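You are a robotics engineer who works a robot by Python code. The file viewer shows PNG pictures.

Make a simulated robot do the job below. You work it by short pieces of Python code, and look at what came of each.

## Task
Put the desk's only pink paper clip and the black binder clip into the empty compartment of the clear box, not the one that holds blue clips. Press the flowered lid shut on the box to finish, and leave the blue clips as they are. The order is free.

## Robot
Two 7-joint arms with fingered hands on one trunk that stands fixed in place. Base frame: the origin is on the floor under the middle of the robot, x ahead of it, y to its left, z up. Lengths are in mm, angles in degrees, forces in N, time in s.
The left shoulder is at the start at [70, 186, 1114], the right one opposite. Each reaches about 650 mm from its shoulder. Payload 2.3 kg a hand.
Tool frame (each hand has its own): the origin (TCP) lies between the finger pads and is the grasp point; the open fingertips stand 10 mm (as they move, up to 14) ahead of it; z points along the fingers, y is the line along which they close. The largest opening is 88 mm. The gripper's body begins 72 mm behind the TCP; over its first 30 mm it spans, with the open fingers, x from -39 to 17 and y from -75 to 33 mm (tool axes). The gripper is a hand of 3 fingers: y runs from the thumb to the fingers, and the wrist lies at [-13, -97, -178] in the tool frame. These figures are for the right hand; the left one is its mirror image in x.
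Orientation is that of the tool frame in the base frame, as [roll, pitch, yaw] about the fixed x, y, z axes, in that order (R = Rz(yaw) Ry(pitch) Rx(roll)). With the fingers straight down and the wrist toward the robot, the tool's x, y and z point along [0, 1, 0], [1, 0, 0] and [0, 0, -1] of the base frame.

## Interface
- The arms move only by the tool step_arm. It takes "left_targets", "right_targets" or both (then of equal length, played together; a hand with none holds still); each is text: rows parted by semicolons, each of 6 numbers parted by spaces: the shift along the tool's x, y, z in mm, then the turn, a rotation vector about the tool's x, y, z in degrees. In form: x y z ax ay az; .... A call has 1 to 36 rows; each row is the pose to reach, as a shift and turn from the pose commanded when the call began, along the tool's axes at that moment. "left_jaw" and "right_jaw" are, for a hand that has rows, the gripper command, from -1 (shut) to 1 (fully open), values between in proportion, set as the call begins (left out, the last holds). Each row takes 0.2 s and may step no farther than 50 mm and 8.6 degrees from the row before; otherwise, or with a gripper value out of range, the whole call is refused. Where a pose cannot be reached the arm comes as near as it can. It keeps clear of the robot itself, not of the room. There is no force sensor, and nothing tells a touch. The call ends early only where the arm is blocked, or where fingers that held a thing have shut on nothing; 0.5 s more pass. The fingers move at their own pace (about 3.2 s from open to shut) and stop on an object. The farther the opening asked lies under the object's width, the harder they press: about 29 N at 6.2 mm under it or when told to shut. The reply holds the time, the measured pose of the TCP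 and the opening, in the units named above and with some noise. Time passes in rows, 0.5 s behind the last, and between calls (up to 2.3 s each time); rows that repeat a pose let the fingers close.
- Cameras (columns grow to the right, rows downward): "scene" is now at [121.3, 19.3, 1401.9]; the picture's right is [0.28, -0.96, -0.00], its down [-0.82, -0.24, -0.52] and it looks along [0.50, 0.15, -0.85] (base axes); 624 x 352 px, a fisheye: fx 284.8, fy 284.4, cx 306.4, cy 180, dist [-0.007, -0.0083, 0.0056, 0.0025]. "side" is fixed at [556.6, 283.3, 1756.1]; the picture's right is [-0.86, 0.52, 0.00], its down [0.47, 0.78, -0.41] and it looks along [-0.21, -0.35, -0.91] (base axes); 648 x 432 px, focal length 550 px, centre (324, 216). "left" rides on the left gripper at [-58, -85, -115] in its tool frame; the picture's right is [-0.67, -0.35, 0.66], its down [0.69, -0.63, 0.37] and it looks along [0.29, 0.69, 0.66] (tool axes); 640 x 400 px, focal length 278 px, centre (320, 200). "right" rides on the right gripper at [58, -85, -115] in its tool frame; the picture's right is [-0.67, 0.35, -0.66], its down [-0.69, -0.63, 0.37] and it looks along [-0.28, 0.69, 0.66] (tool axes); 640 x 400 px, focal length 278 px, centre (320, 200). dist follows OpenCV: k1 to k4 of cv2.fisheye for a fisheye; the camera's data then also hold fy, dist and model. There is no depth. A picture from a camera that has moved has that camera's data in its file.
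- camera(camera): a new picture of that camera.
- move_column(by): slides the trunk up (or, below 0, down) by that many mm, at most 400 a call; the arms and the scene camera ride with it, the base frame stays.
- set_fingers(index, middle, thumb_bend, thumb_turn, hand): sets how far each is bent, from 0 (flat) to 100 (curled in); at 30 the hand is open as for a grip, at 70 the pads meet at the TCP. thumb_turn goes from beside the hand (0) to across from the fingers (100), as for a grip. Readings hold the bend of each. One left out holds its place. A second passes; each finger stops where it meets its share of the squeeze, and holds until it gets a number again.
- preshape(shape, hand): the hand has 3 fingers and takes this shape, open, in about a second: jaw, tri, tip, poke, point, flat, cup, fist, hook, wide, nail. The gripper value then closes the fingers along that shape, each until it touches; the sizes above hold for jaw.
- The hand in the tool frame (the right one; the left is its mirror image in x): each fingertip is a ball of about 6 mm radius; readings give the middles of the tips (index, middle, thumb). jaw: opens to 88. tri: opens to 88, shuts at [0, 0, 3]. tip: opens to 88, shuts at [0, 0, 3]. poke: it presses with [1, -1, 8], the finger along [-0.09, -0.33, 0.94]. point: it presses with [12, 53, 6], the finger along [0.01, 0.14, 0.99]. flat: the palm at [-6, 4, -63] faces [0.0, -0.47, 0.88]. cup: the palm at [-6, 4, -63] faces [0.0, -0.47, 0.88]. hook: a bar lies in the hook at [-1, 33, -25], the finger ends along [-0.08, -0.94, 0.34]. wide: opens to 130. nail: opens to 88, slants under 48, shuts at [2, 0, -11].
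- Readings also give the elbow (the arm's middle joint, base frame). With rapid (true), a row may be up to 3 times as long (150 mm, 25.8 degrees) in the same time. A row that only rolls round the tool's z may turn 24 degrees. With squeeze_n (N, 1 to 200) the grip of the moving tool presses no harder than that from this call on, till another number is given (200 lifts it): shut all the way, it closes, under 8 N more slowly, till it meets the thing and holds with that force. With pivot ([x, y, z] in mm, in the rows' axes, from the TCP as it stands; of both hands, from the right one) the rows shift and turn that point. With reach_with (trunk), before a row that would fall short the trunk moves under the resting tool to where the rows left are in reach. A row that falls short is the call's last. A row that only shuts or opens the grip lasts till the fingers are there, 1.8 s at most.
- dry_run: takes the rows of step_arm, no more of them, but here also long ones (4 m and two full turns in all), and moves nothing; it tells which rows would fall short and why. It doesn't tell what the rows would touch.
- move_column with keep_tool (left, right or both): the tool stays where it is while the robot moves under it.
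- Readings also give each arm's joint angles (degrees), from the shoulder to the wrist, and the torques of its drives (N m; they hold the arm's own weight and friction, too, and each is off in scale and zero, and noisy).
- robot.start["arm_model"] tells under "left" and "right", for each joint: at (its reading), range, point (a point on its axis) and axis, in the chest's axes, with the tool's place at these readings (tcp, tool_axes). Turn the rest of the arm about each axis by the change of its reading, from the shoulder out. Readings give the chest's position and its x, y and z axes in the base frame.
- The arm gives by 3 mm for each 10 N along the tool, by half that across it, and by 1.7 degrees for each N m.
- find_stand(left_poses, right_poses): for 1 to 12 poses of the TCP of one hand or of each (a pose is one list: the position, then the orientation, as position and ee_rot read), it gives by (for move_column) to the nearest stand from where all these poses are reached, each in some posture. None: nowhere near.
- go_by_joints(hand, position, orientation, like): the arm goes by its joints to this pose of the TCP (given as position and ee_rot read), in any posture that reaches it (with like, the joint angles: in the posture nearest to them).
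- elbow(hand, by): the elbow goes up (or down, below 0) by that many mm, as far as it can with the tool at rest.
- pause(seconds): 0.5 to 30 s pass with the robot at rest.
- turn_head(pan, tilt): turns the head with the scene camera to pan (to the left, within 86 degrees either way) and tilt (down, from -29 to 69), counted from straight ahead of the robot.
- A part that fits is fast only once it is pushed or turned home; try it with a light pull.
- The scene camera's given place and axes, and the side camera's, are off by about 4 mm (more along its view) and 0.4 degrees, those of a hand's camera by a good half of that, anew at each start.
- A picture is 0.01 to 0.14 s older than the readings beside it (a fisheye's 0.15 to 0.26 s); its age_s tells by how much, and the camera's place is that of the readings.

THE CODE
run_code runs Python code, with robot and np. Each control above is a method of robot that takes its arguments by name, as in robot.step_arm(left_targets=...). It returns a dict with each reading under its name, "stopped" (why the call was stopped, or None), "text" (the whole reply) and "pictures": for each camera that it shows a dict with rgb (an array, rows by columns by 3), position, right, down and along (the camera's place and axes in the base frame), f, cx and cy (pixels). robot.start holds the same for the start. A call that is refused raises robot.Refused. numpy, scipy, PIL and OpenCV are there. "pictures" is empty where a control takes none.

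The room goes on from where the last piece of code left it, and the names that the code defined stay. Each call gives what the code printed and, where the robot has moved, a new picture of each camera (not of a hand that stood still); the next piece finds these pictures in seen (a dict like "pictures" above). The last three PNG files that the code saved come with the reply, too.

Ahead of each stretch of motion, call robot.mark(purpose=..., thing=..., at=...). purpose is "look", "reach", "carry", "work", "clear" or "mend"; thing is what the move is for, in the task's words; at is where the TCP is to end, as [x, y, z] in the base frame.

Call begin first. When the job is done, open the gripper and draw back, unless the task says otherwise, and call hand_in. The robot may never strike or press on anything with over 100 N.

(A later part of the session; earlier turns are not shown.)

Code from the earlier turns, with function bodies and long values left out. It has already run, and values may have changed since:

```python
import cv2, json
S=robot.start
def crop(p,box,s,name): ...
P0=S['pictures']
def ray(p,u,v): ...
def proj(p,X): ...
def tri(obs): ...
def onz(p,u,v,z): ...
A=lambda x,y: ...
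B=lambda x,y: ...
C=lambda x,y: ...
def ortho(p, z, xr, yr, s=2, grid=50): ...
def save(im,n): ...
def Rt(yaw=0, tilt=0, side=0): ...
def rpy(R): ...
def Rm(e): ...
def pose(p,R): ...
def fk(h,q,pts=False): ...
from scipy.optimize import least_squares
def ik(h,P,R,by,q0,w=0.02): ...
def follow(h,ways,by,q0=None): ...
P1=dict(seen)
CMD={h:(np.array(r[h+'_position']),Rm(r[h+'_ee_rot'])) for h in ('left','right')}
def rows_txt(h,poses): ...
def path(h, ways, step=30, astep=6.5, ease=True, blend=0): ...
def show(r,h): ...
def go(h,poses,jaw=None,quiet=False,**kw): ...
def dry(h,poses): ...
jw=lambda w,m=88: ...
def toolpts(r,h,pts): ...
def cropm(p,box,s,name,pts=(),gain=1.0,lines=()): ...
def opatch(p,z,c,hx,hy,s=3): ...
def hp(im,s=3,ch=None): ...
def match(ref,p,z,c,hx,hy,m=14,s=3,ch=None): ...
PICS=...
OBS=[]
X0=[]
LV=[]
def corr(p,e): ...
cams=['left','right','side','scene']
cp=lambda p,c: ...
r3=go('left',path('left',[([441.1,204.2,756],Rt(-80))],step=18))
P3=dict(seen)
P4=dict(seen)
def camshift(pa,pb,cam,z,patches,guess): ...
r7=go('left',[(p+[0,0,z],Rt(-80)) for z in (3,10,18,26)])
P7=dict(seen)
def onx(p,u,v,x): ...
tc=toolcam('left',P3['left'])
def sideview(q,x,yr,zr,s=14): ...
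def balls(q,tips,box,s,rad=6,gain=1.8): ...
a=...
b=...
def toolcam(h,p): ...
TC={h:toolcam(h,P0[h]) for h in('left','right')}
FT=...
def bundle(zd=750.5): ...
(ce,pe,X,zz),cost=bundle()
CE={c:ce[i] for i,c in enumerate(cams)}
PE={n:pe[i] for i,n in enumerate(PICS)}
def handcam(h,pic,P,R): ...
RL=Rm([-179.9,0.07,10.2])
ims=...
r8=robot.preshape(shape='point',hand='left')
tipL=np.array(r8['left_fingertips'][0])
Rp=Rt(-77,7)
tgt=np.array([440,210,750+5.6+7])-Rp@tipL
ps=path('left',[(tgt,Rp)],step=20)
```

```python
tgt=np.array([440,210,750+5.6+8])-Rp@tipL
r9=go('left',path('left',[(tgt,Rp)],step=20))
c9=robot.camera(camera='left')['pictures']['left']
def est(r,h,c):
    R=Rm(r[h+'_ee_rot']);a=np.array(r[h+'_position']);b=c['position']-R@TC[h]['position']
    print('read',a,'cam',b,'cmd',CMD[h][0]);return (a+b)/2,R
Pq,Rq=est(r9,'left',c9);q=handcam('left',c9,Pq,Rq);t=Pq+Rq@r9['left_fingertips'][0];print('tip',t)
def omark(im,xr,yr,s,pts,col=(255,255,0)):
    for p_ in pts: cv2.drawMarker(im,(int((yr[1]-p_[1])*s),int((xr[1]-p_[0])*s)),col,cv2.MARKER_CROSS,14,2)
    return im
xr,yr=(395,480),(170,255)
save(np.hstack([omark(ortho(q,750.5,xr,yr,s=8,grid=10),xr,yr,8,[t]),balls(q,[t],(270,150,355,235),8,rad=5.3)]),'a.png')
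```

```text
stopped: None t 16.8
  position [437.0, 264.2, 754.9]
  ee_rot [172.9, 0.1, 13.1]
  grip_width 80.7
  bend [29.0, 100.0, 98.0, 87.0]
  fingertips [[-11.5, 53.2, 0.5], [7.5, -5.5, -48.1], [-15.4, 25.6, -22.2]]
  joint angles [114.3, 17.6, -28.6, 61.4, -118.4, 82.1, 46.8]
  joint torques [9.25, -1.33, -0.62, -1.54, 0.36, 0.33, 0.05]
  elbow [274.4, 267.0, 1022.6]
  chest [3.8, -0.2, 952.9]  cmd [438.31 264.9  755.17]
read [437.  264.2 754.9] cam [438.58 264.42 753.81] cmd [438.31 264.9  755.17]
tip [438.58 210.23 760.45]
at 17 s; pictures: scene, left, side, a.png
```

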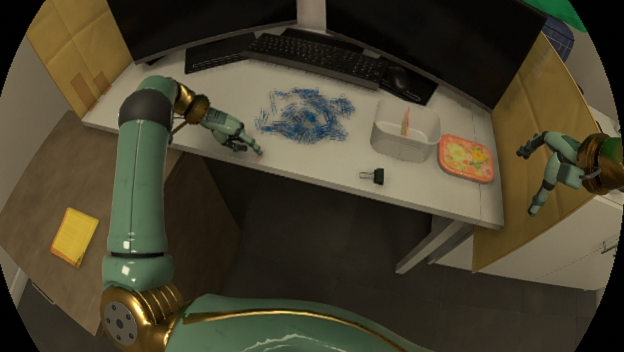

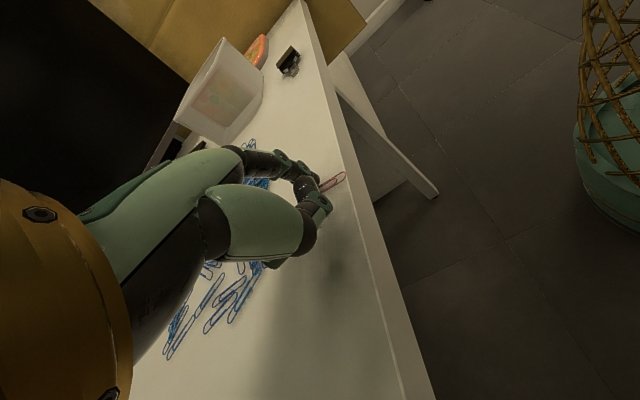

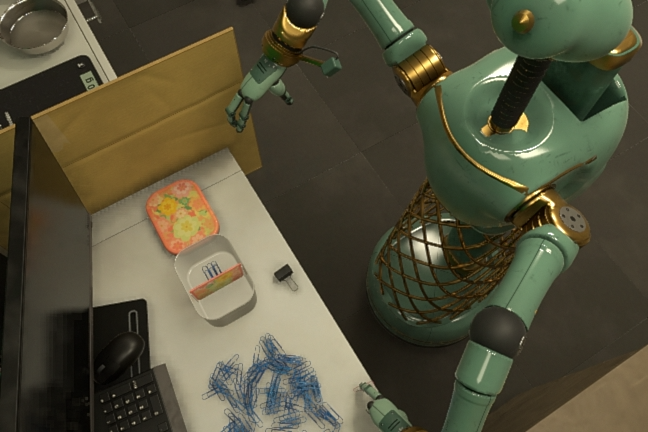

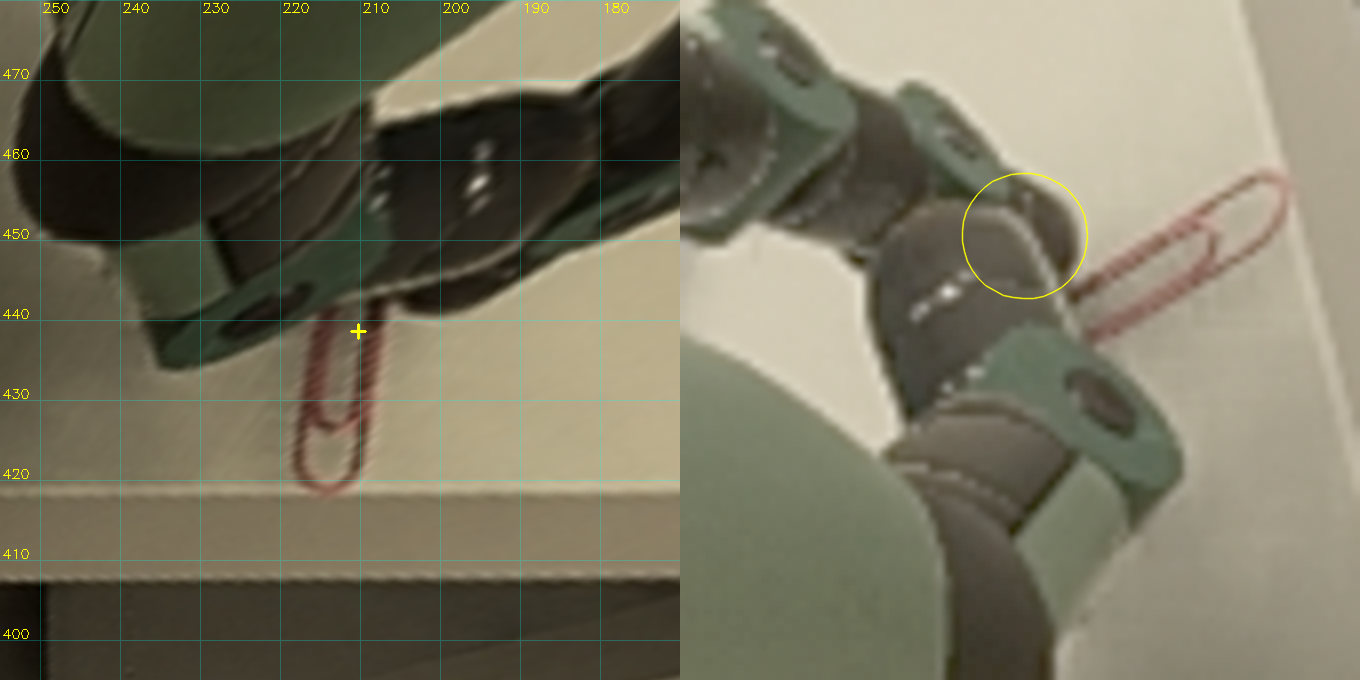

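```python
robot.mark(purpose='work',thing='pink paper clip',at=[427,265,749])
p=CMD['left'][0].copy()
r10=go('left',[(p+[2.2,0.5,-3],Rp),(p+[2.4,0.6,-5],Rp),(p+[2.4,0.6,-6],Rp)])
def check(r,xr=(395,480),yr=(170,255),box=(270,150,355,235),idx=(0,)):
    c=robot.camera(camera='left')['pictures']['left']
    Pq,Rq=est(r,'left',c);q=handcam('left',c,Pq,Rq);t=[Pq+Rq@r['left_fingertips'][i] for i in idx];print('tip',t)
    save(np.hstack([omark(ortho(q,750.5,xr,yr,s=8,grid=10),xr,yr,8,t),balls(q,t,box,8,rad=5.5)]),'a.png');return c
c10=check(r10)
```

```text
stopped: None t 17.6
  position [439.9, 264.4, 749.6]
  ee_rot [172.9, 0.1, 13.1]
  grip_width 80.7
  bend [29.0, 100.0, 98.0, 87.0]
  fingertips [[-11.5, 53.2, 0.5], [7.5, -5.5, -48.1], [-15.4, 25.6, -22.2]]
  joint angles [112.6, 18.1, -28.2, 59.2, -118.0, 82.3, 47.4]
  joint torques [8.33, -1.17, -0.59, -1.79, 0.38, 0.28, 0.04]
  elbow [273.3, 267.8, 1018.7]
  chest [3.8, -0.2, 952.9]  cmd [440.71 265.5  749.17]
read [439.9 264.4 749.6] cam [441.38 265.62 749.81] cmd [440.71 265.5  749.17]
tip [array([441.43, 210.93, 755.8 ])]
at 18 s; pictures: scene, left, side, a.png
```

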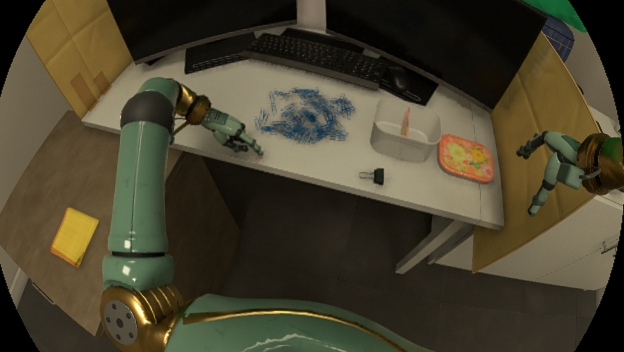

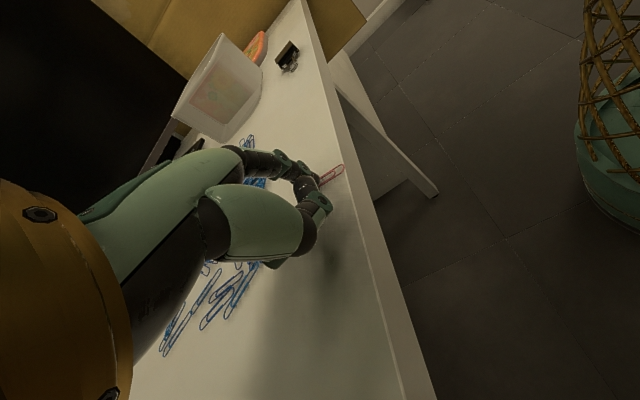

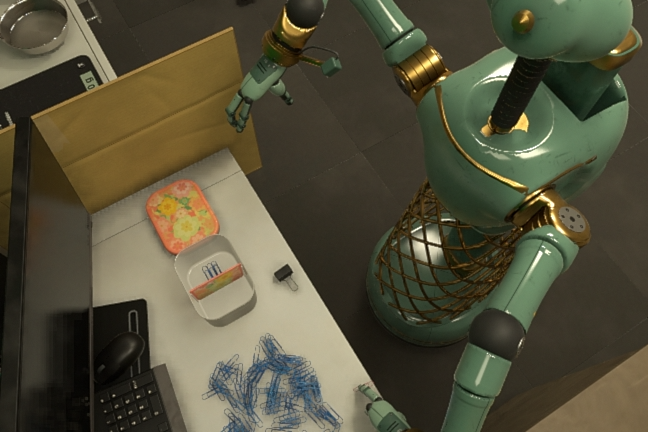

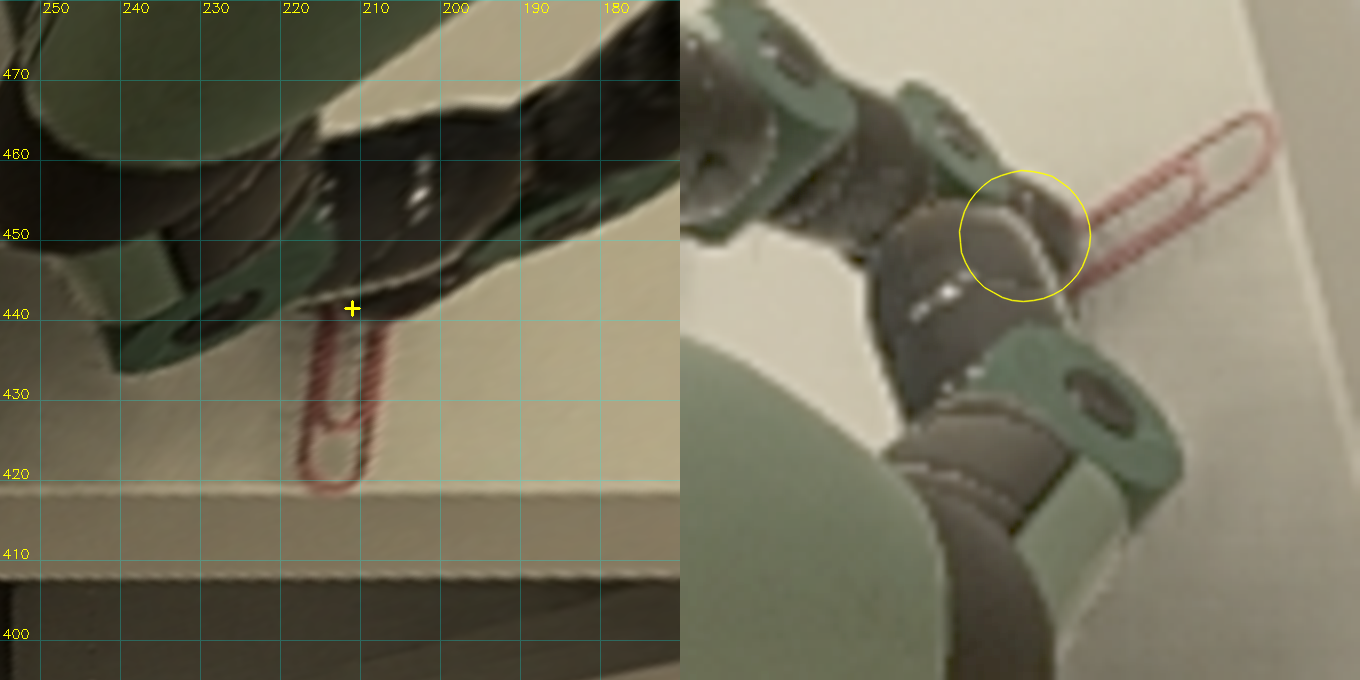

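```python
tipL=np.array(r10['left_fingertips'][0])
T0=CMD['left'][0]+Rp@tipL
ps=[]
for f in (0.12,0.35,0.6,0.85,1):
    R=Rt(-77+6*f,7);ps.append((T0+np.array([-10*f,0,-0.3])-R@tipL,R))
r11=go('left',ps);c11=check(r11)
```

```text
stopped: None t 18.8
  position [425.2, 264.6, 749.5]
  ee_rot [172.7, 0.0, 19.1]
  grip_width 80.7
  bend [29.0, 100.0, 98.0, 87.0]
  fingertips [[-11.5, 53.2, 0.5], [7.5, -5.5, -48.1], [-15.4, 25.6, -22.2]]
  joint angles [119.5, 18.3, -28.0, 73.4, -117.4, 74.8, 43.8]
  joint torques [7.74, -1.63, -0.75, -1.81, 0.27, 0.41, 0.09]
  elbow [266.7, 265.6, 1041.1]
  chest [3.4, -0.2, 953.3]  cmd [425.06 265.13 748.87]
read [425.2 264.6 749.5] cam [426.51 265.85 748.86] cmd [425.06 265.13 748.87]
tip [array([432.28, 211.54, 755.44])]
at 19 s; pictures: scene, left, side, a.png
```

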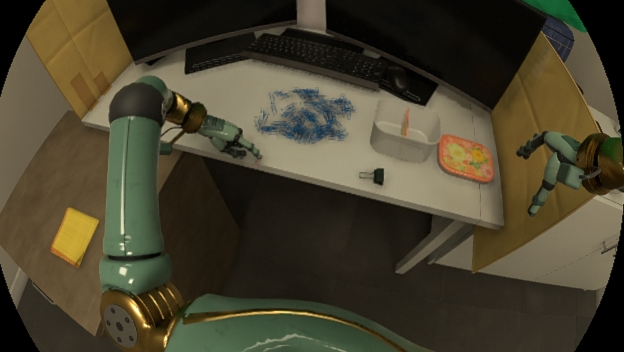

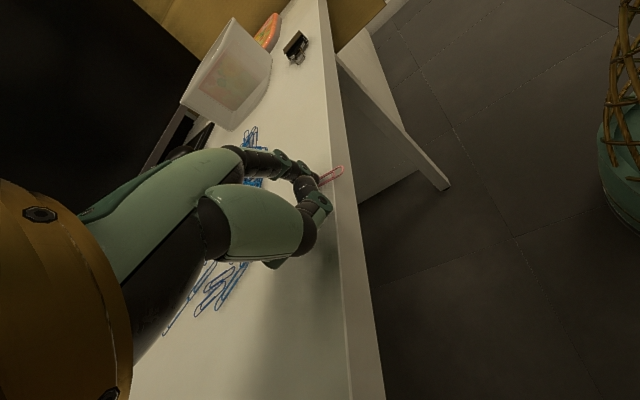

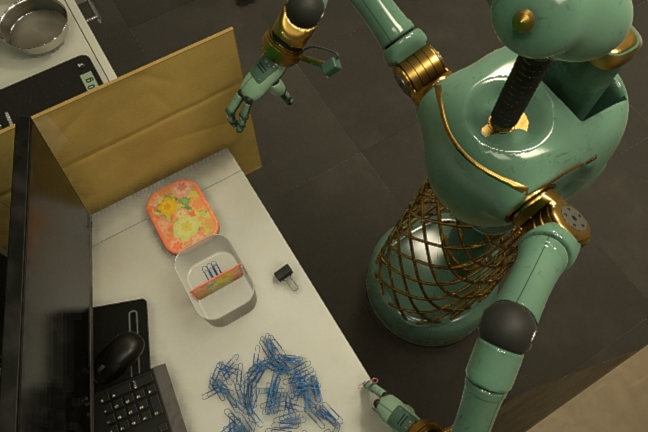

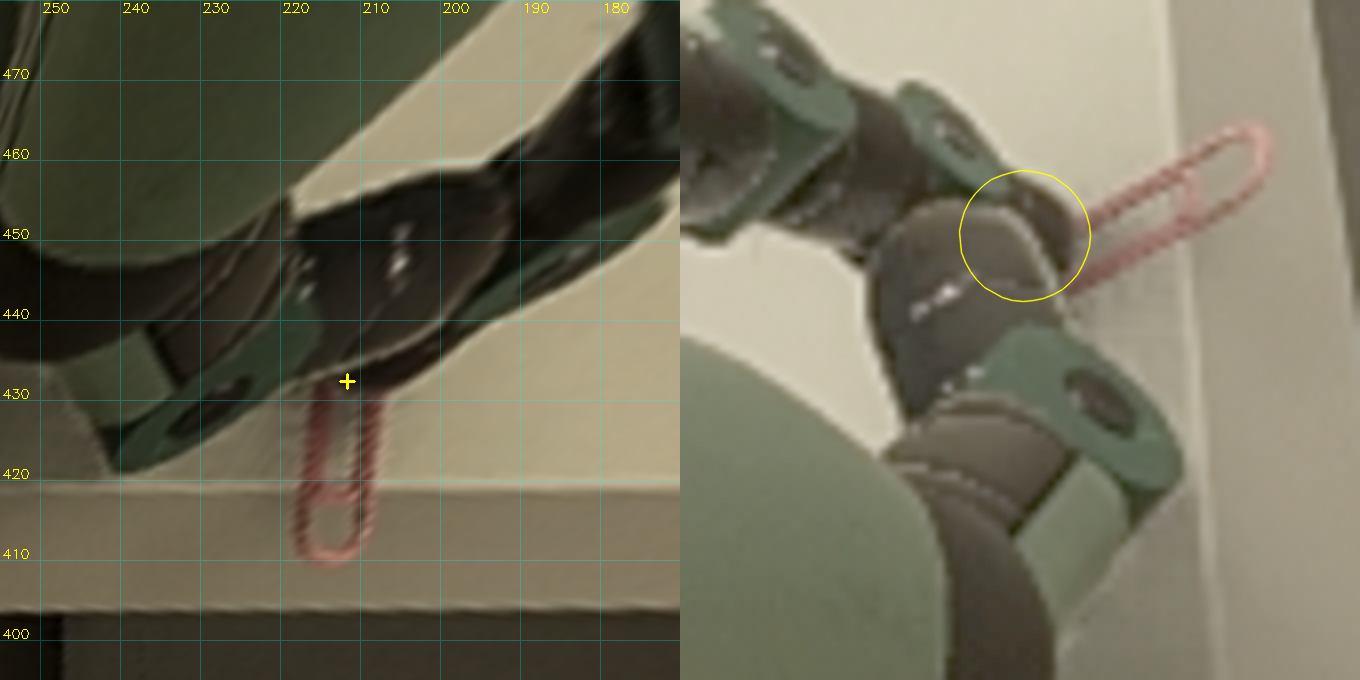

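```python
T1=CMD['left'][0]+CMD['left'][1]@tipL
ps=[]
for f in (0.5,1):
    R=Rt(-71+3*f,7);ps.append((T1+np.array([-3.8*f,0,0])-R@tipL,R))
r12=go('left',ps);c12=check(r12)
```

```text
stopped: None t 20.1
  position [418.5, 263.9, 748.6]
  ee_rot [172.7, -0.2, 21.8]
  grip_width 0.0
  bend [28.0, 100.0, 98.0, 87.0]
  fingertips [[-12.3, 52.9, 0.0], [7.5, -5.5, -48.1], [-15.4, 25.6, -22.2]]
  joint angles [122.0, 18.0, -28.6, 79.1, -115.7, 71.8, 41.8]
  joint torques [7.09, -1.27, -0.63, -1.52, 0.11, 0.34, 0.07]
  elbow [263.0, 267.5, 1050.9]
  chest [3.3, -0.4, 953.3]  cmd [418.45 264.73 748.87]
read [418.5 263.9 748.6] cam [419.96 264.39 749.06] cmd [418.45 264.73 748.87]
tip [array([427.27, 210.85, 755.51])]
at 20 s; pictures: scene, left, side, a.png
```

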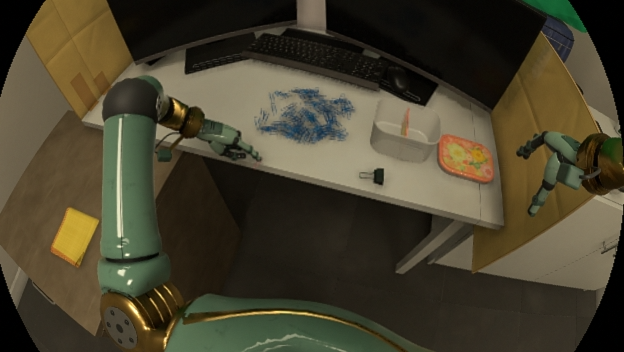

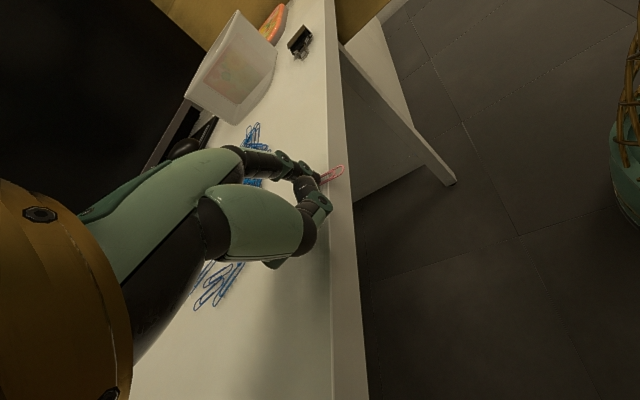

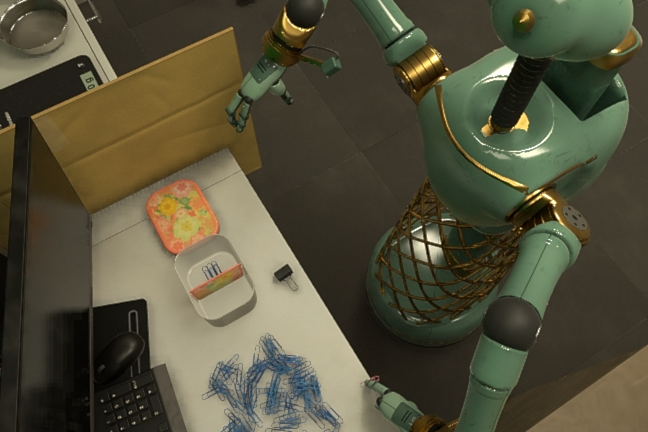

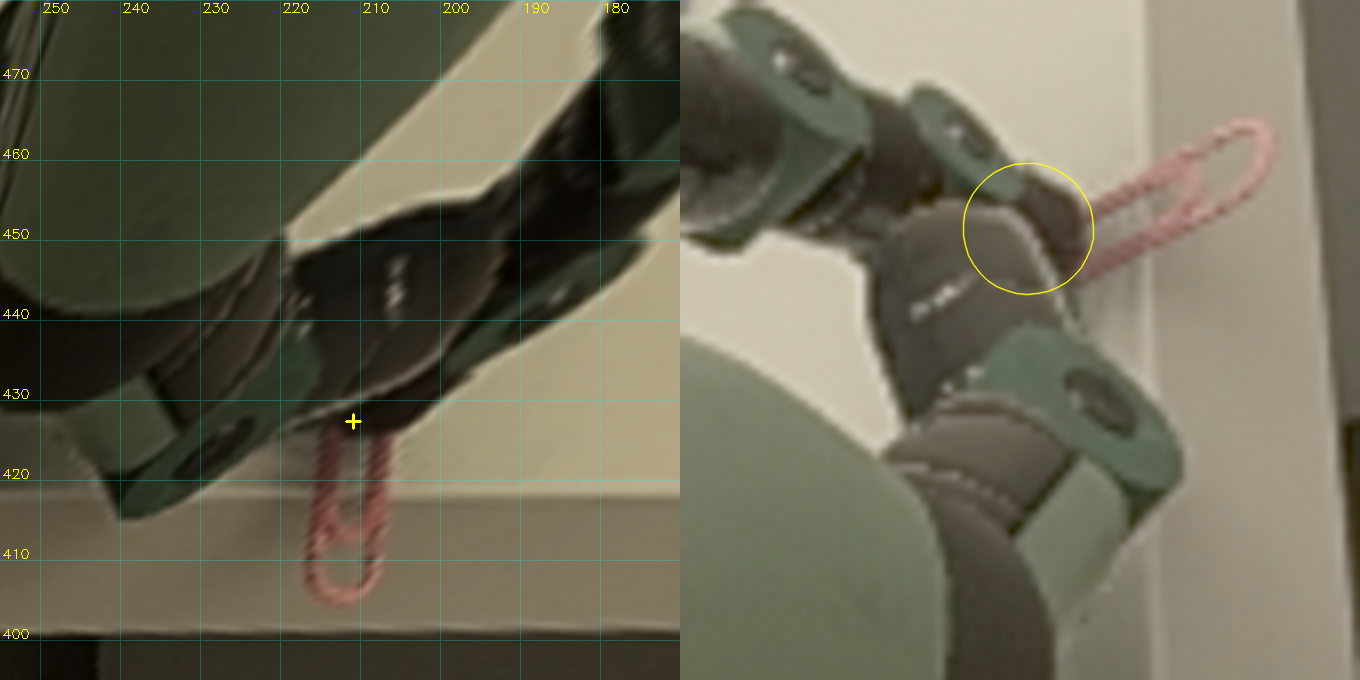

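```python
robot.mark(purpose='reach',thing='pink paper clip',at=[411,212,752])
p,R=CMD['left'];keep=CMD['left']
first=[(p+[0.6,0,1.5],R),(p+[0.9,0,5],R),(p+[0.9,0,12],R)]
CMD['left']=first[-1];rest=path('left',[([410.5,212,776],Rt(-93))],step=16,astep=6.5);CMD['left']=keep
r13=go('left',first+rest)
r13=robot.preshape(shape='tip',hand='left');show(r13,'left')
c13=check(r13,xr=(385,470),box=(280,220,365,305),idx=(0,2))
```

```text
stopped: None t 22.9
  position [411.1, 212.4, 775.6]
  ee_rot [180.0, 0.0, -3.1]
  grip_width 0.0
  bend [28.0, 100.0, 98.0, 87.0]
  fingertips [[-11.0, 52.9, 0.4], [7.5, -5.5, -48.1], [-15.4, 25.6, -22.2]]
  joint angles [124.1, 4.4, -27.0, 75.6, -126.1, 79.8, 40.1]
  joint torques [8.16, -0.38, -0.84, -1.66, 0.26, 0.4, 0.05]
  elbow [268.1, 215.0, 1060.3]
  chest [4.1, -0.1, 953.4]  cmd [410.5 212.  776. ]
stopped: None t 23.8
  position [411.1, 212.5, 775.5]
  ee_rot [180.0, 0.0, -3.1]
  grip_width 84.0
  bend [30.0, 94.0, 32.0, 97.0]
  fingertips [[-0.8, 50.3, 1.2], [7.5, -3.7, -40.5], [-1.4, -45.6, 2.7]]
  joint angles [124.1, 4.4, -27.0, 75.6, -126.1, 79.8, 40.1]
  joint torques [8.73, -0.74, -0.79, -1.47, 0.27, 0.31, 0.04]
  elbow [268.1, 215.0, 1060.3]
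  chest [4.1, -0.1, 953.4]  cmd [410.5 212.  776. ]
read [411.1 212.5 775.5] cam [412.11 213.87 776.6 ] cmd [410.5 212.  776. ]
tip [array([408.08, 163.  , 774.85]), array([412.67, 258.79, 773.35])]
at 24 s; pictures: scene, left, side, a.png
```

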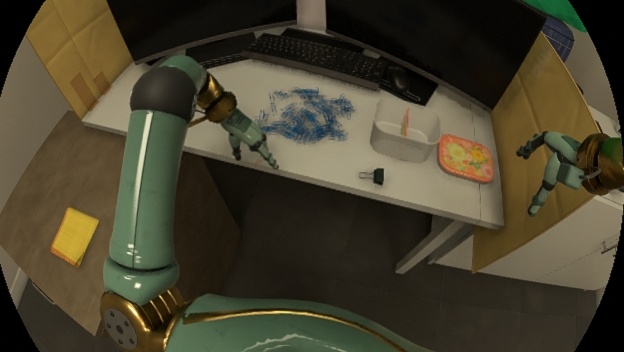

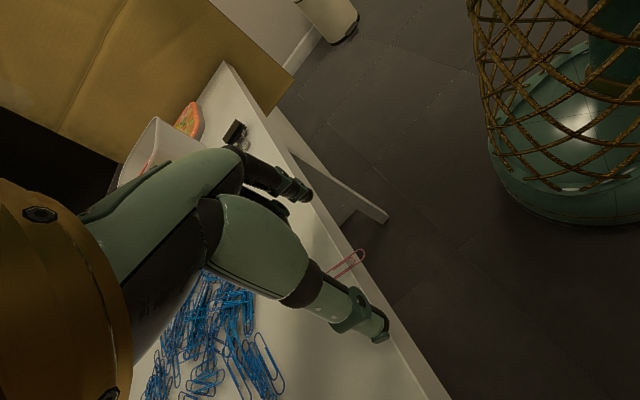

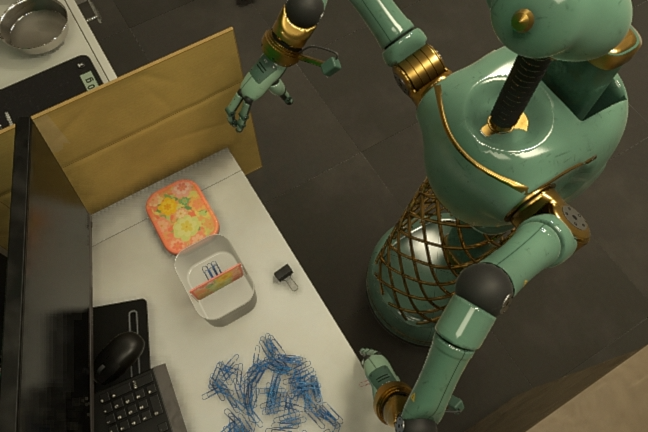

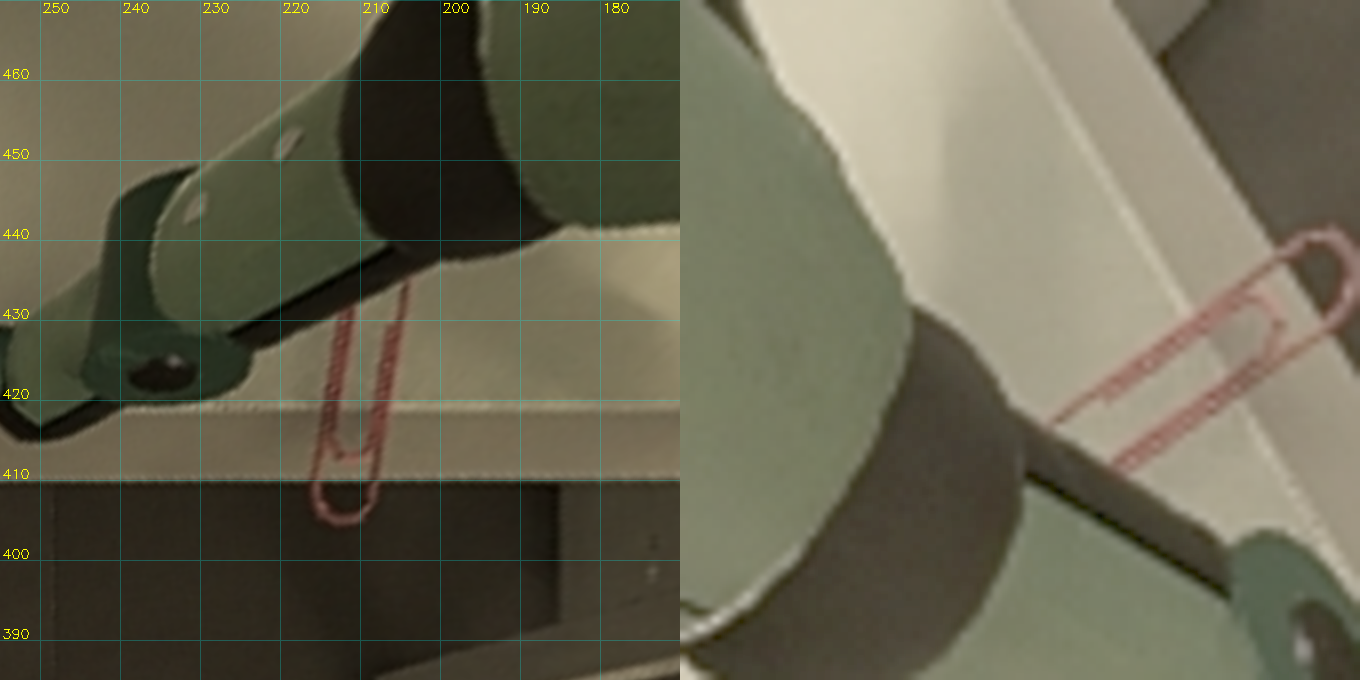

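```python
CMD['left']=(np.array([411.6,213.2,776.0]),Rt(-93))
p=CMD['left'][0];tg=np.array([411,211.3,764])
ps=[(p+(tg-p)*f,Rt(-93-3*f)) for f in np.linspace(0,1,11)[1:]]
r14=go('left',ps,jaw=jw(16),squeeze_n=10)
c14=check(r14,xr=(385,470),box=(295,205,380,290),idx=(0,2))
```

```text
stopped: None t 28.5
  position [409.3, 211.8, 763.6]
  ee_rot [-180.0, -0.2, -6.0]
  grip_width 14.9
  bend [62.0, 93.0, 63.0, 100.0]
  fingertips [[-1.3, 13.6, 3.6], [6.6, -3.1, -39.0], [-0.5, -14.6, 2.6]]
  joint angles [121.9, 4.3, -26.2, 74.8, -126.4, 79.3, 37.4]
  joint torques [8.36, -0.5, -0.7, -1.32, 0.29, 0.26, 0.0]
  elbow [276.7, 210.9, 1055.8]
  chest [4.2, -0.1, 953.4]  cmd [411.  211.3 764. ]
read [409.3 211.8 763.6] cam [411.07 211.53 763.2 ] cmd [411.  211.3 764. ]
tip [array([407.48, 198.27, 759.8 ]), array([411.22, 226.24, 760.8 ])]
at 28 s; pictures: scene, left, side, a.png
```

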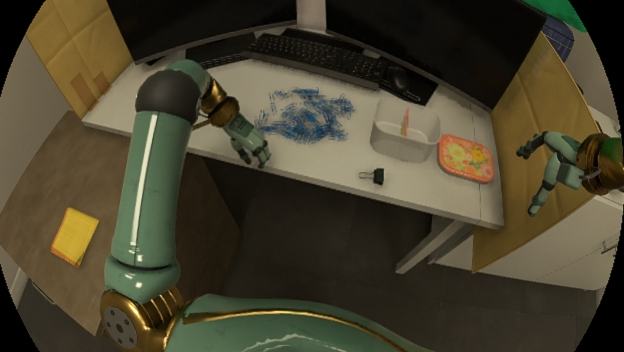

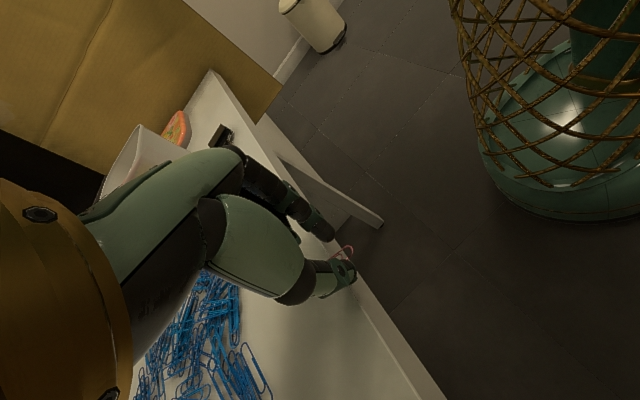

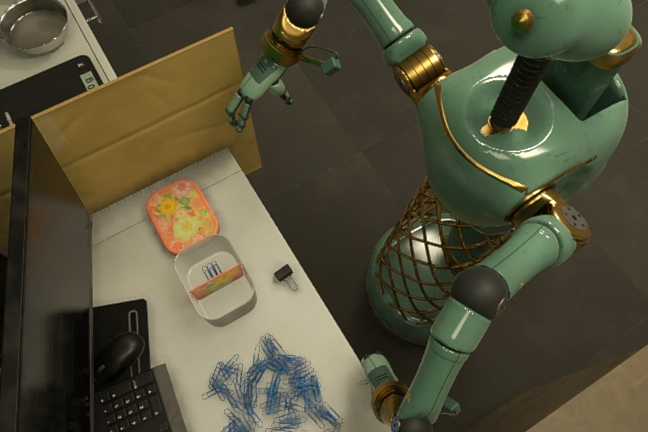

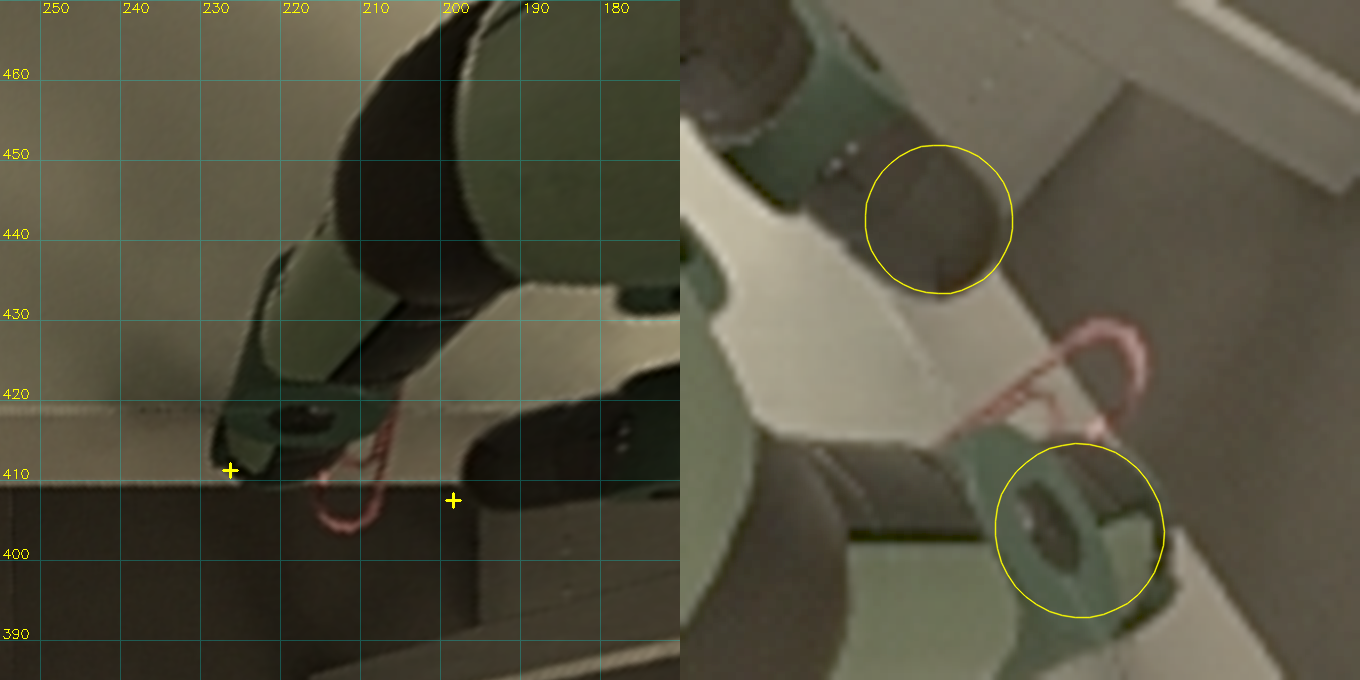

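```python
p,R=CMD['left']
r15=go('left',[(p+[0.7,-1,-4],R),(p+[0.9,-1.3,-8],R),(p+[0.9,-1.3,-10.5],R)])
c15=check(r15,xr=(385,470),box=(295,205,380,290),idx=(0,2))
cs=robot.camera(camera='scene')['pictures']['scene']
cropm(cs,(225,115,300,190),12,'b.png',gain=1.6);
```

```text
stopped: None t 31.7
  position [409.9, 210.5, 753.6]
  ee_rot [-180.0, -0.2, -6.0]
  grip_width 14.9
  bend [62.0, 93.0, 63.0, 100.0]
  fingertips [[-1.3, 13.6, 3.6], [6.6, -3.1, -39.0], [-0.5, -14.6, 2.6]]
  joint angles [120.1, 4.5, -25.7, 74.3, -125.8, 78.2, 36.8]
  joint torques [8.39, -0.19, -0.97, -1.79, 0.24, 0.3, 0.03]
  elbow [275.4, 212.9, 1050.9]
  chest [4.0, -0.2, 953.5]  cmd [411.9 210.  753.5]
read [409.9 210.5 753.6] cam [412.07 210.93 752.7 ] cmd [411.9 210.  753.5]
tip [array([408.28, 197.32, 749.55]), array([412.02, 225.29, 750.55])]
at 32 s; pictures: scene, left, side, a.png, b.png
```

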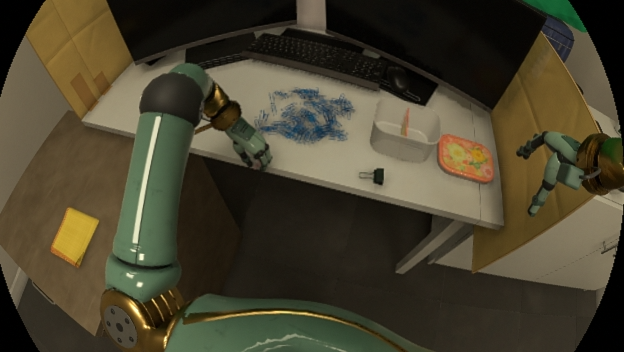

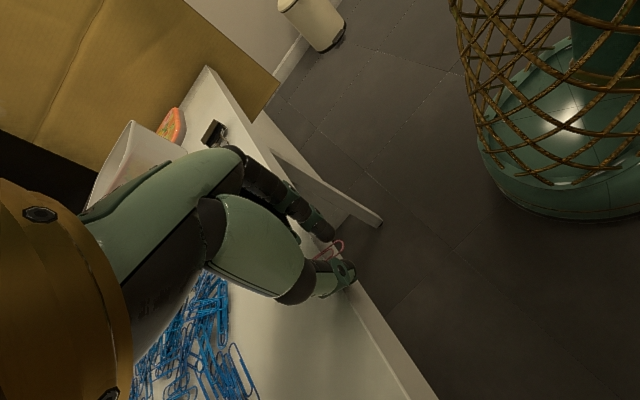

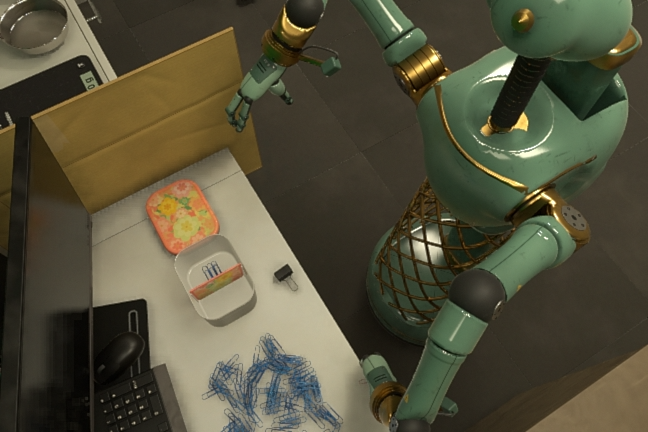

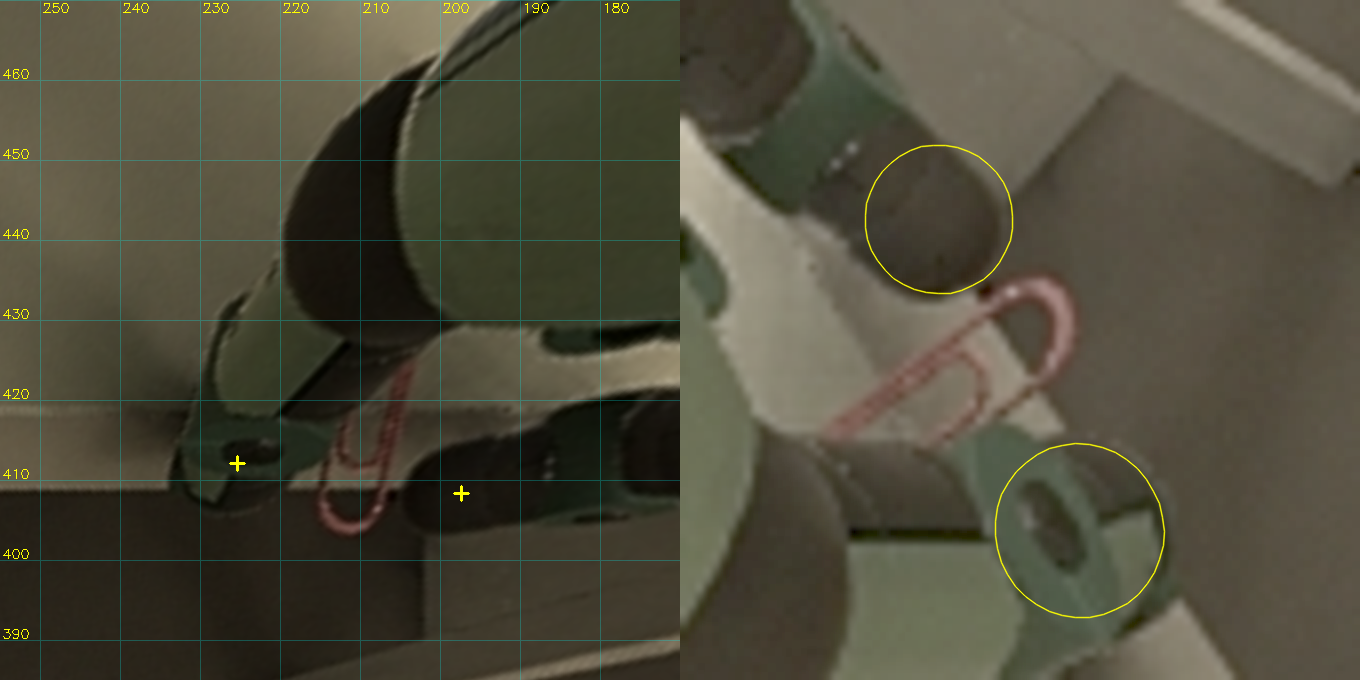

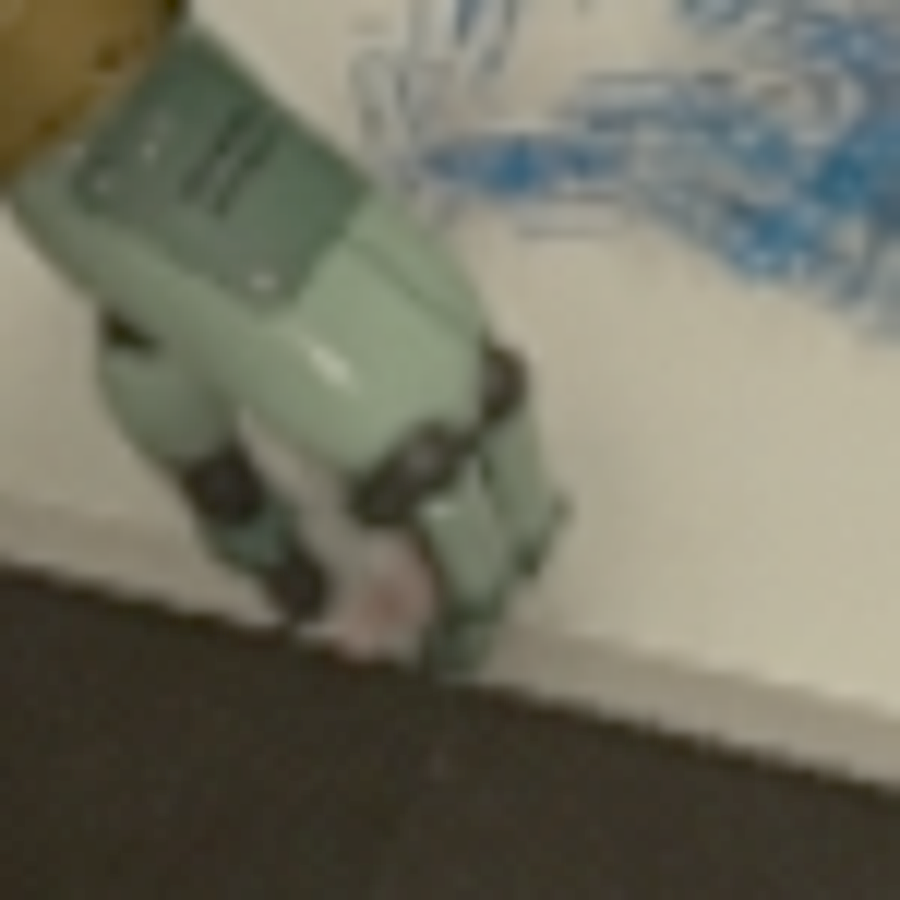

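```python
p,R=CMD['left'];d=np.array([0.2,-0.8,-0.4])
r16=go('left',[(p+d,R)]*5,jaw=-1,squeeze_n=4)
c16=check(r16,xr=(385,470),box=(295,205,380,290),idx=(0,2))
cs=robot.camera(camera='scene')['pictures']['scene']
cropm(cs,(225,115,300,190),12,'b.png',gain=1.6);
```

```text
stopped: None t 35.9
  position [410.4, 210.0, 753.6]
  ee_rot [-180.0, -0.2, -6.0]
  grip_width 3.3
  bend [68.0, 98.0, 67.0, 100.0]
  fingertips [[-0.7, 7.2, 3.9], [6.1, -2.6, -46.4], [-0.5, -10.3, 2.9]]
  joint angles [120.1, 4.4, -25.7, 74.2, -125.7, 78.2, 36.9]
  joint torques [8.8, -0.55, -0.88, -1.53, 0.24, 0.4, 0.04]
  elbow [277.2, 211.7, 1048.0]
  chest [4.2, -0.1, 953.4]  cmd [412.1 209.2 753.1]
read [410.4 210.  753.6] cam [412.67 208.53 753.  ] cmd [412.1 209.2 753.1]
tip [array([410.1 , 202.18, 749.4 ]), array([412.13, 219.56, 750.4 ])]
at 36 s; pictures: scene, left, side, a.png, b.png
```

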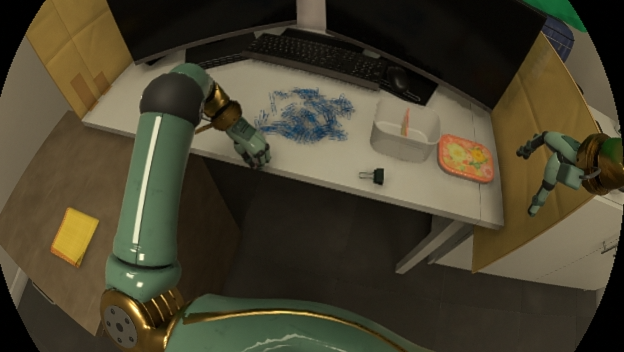

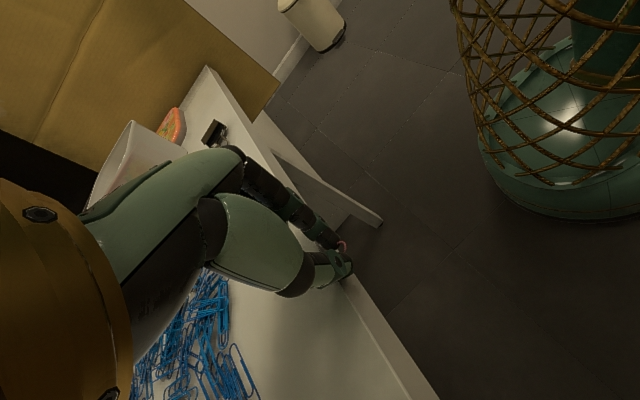

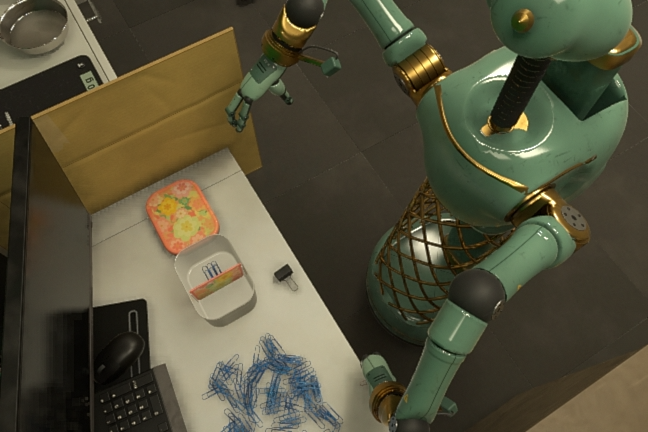

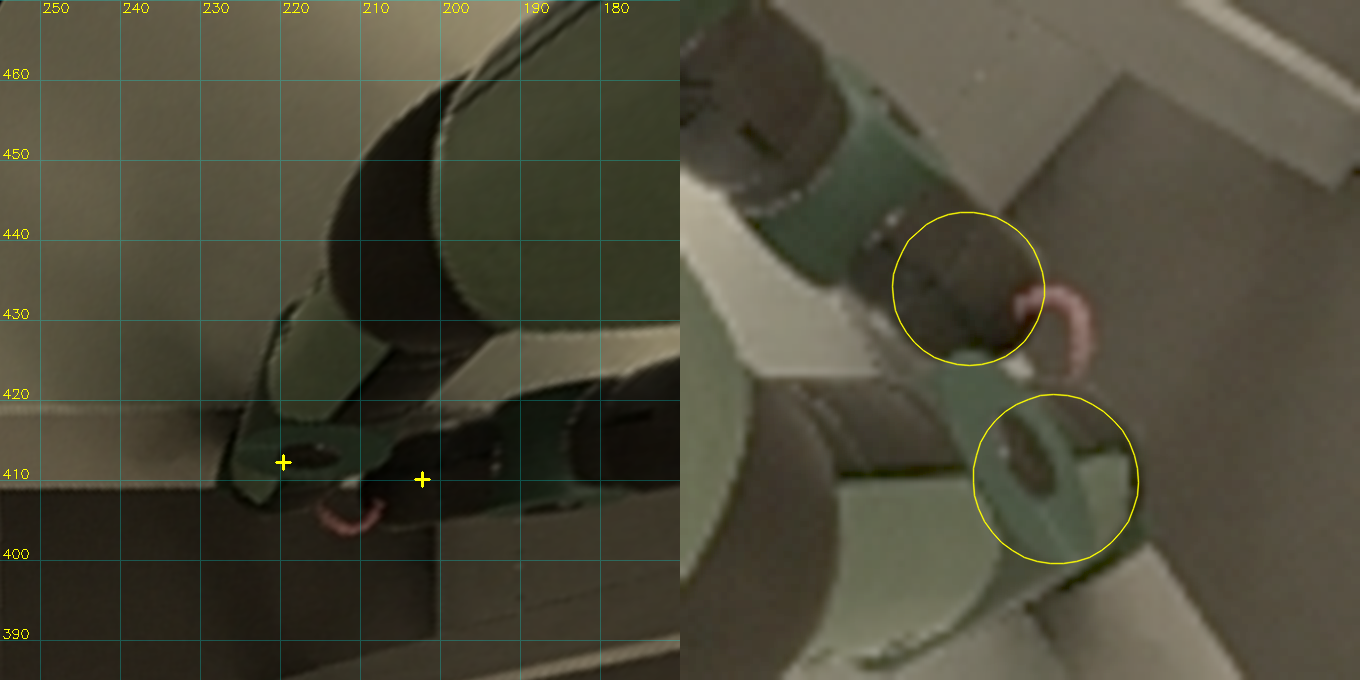

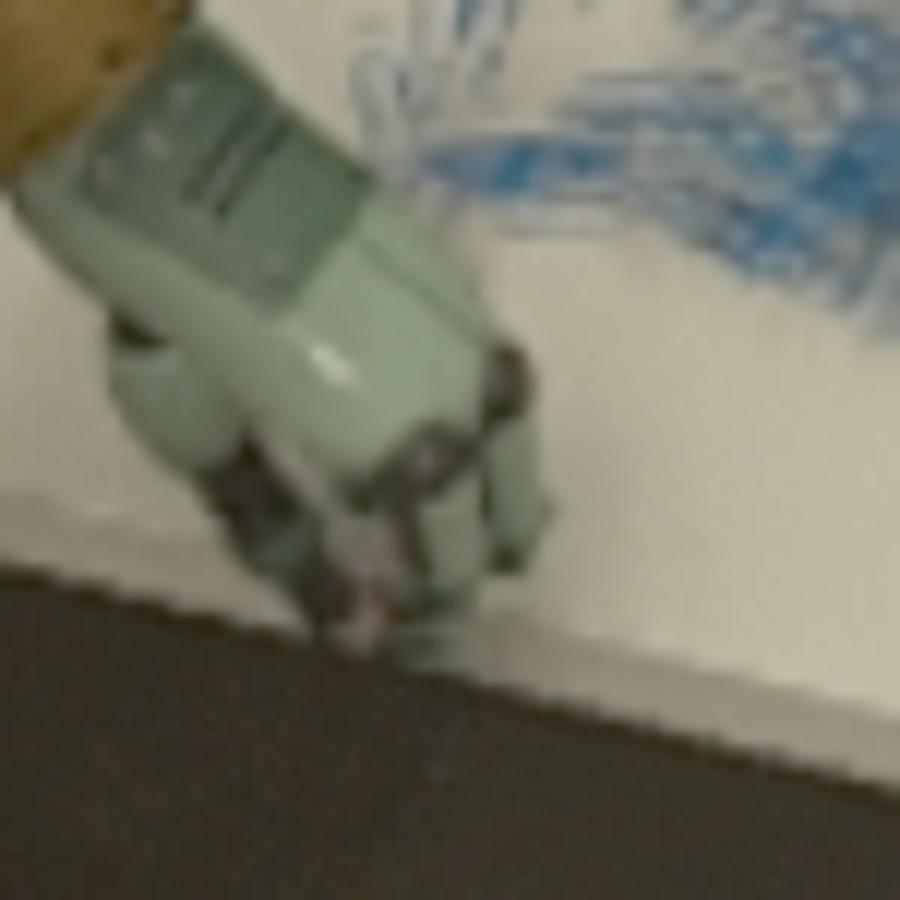

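```python
Q={n:corr(p,CE[c]+PE[n]) for n,(p,c) in PICS.items()}
print('div far',tri([(Q['sd'],*A(241,527)[1:]),(Q['r0'],*B(638,232)[1:]),(Q['r1'],30+793/4,266/4)]))
xr,yr=(490,640),(-170,15)
z=818
save(np.vstack([np.hstack([ortho(Q[n],z,xr,yr,s=4,grid=10) for n in ns]) for ns in (('sd','r0'),('r1','s0'))]),'a.png')
```

```text
div far (array([621.13, -79.31, 815.07]), array([0.43, 0.33, 0.17]))
at 36 s; pictures: a.png
```

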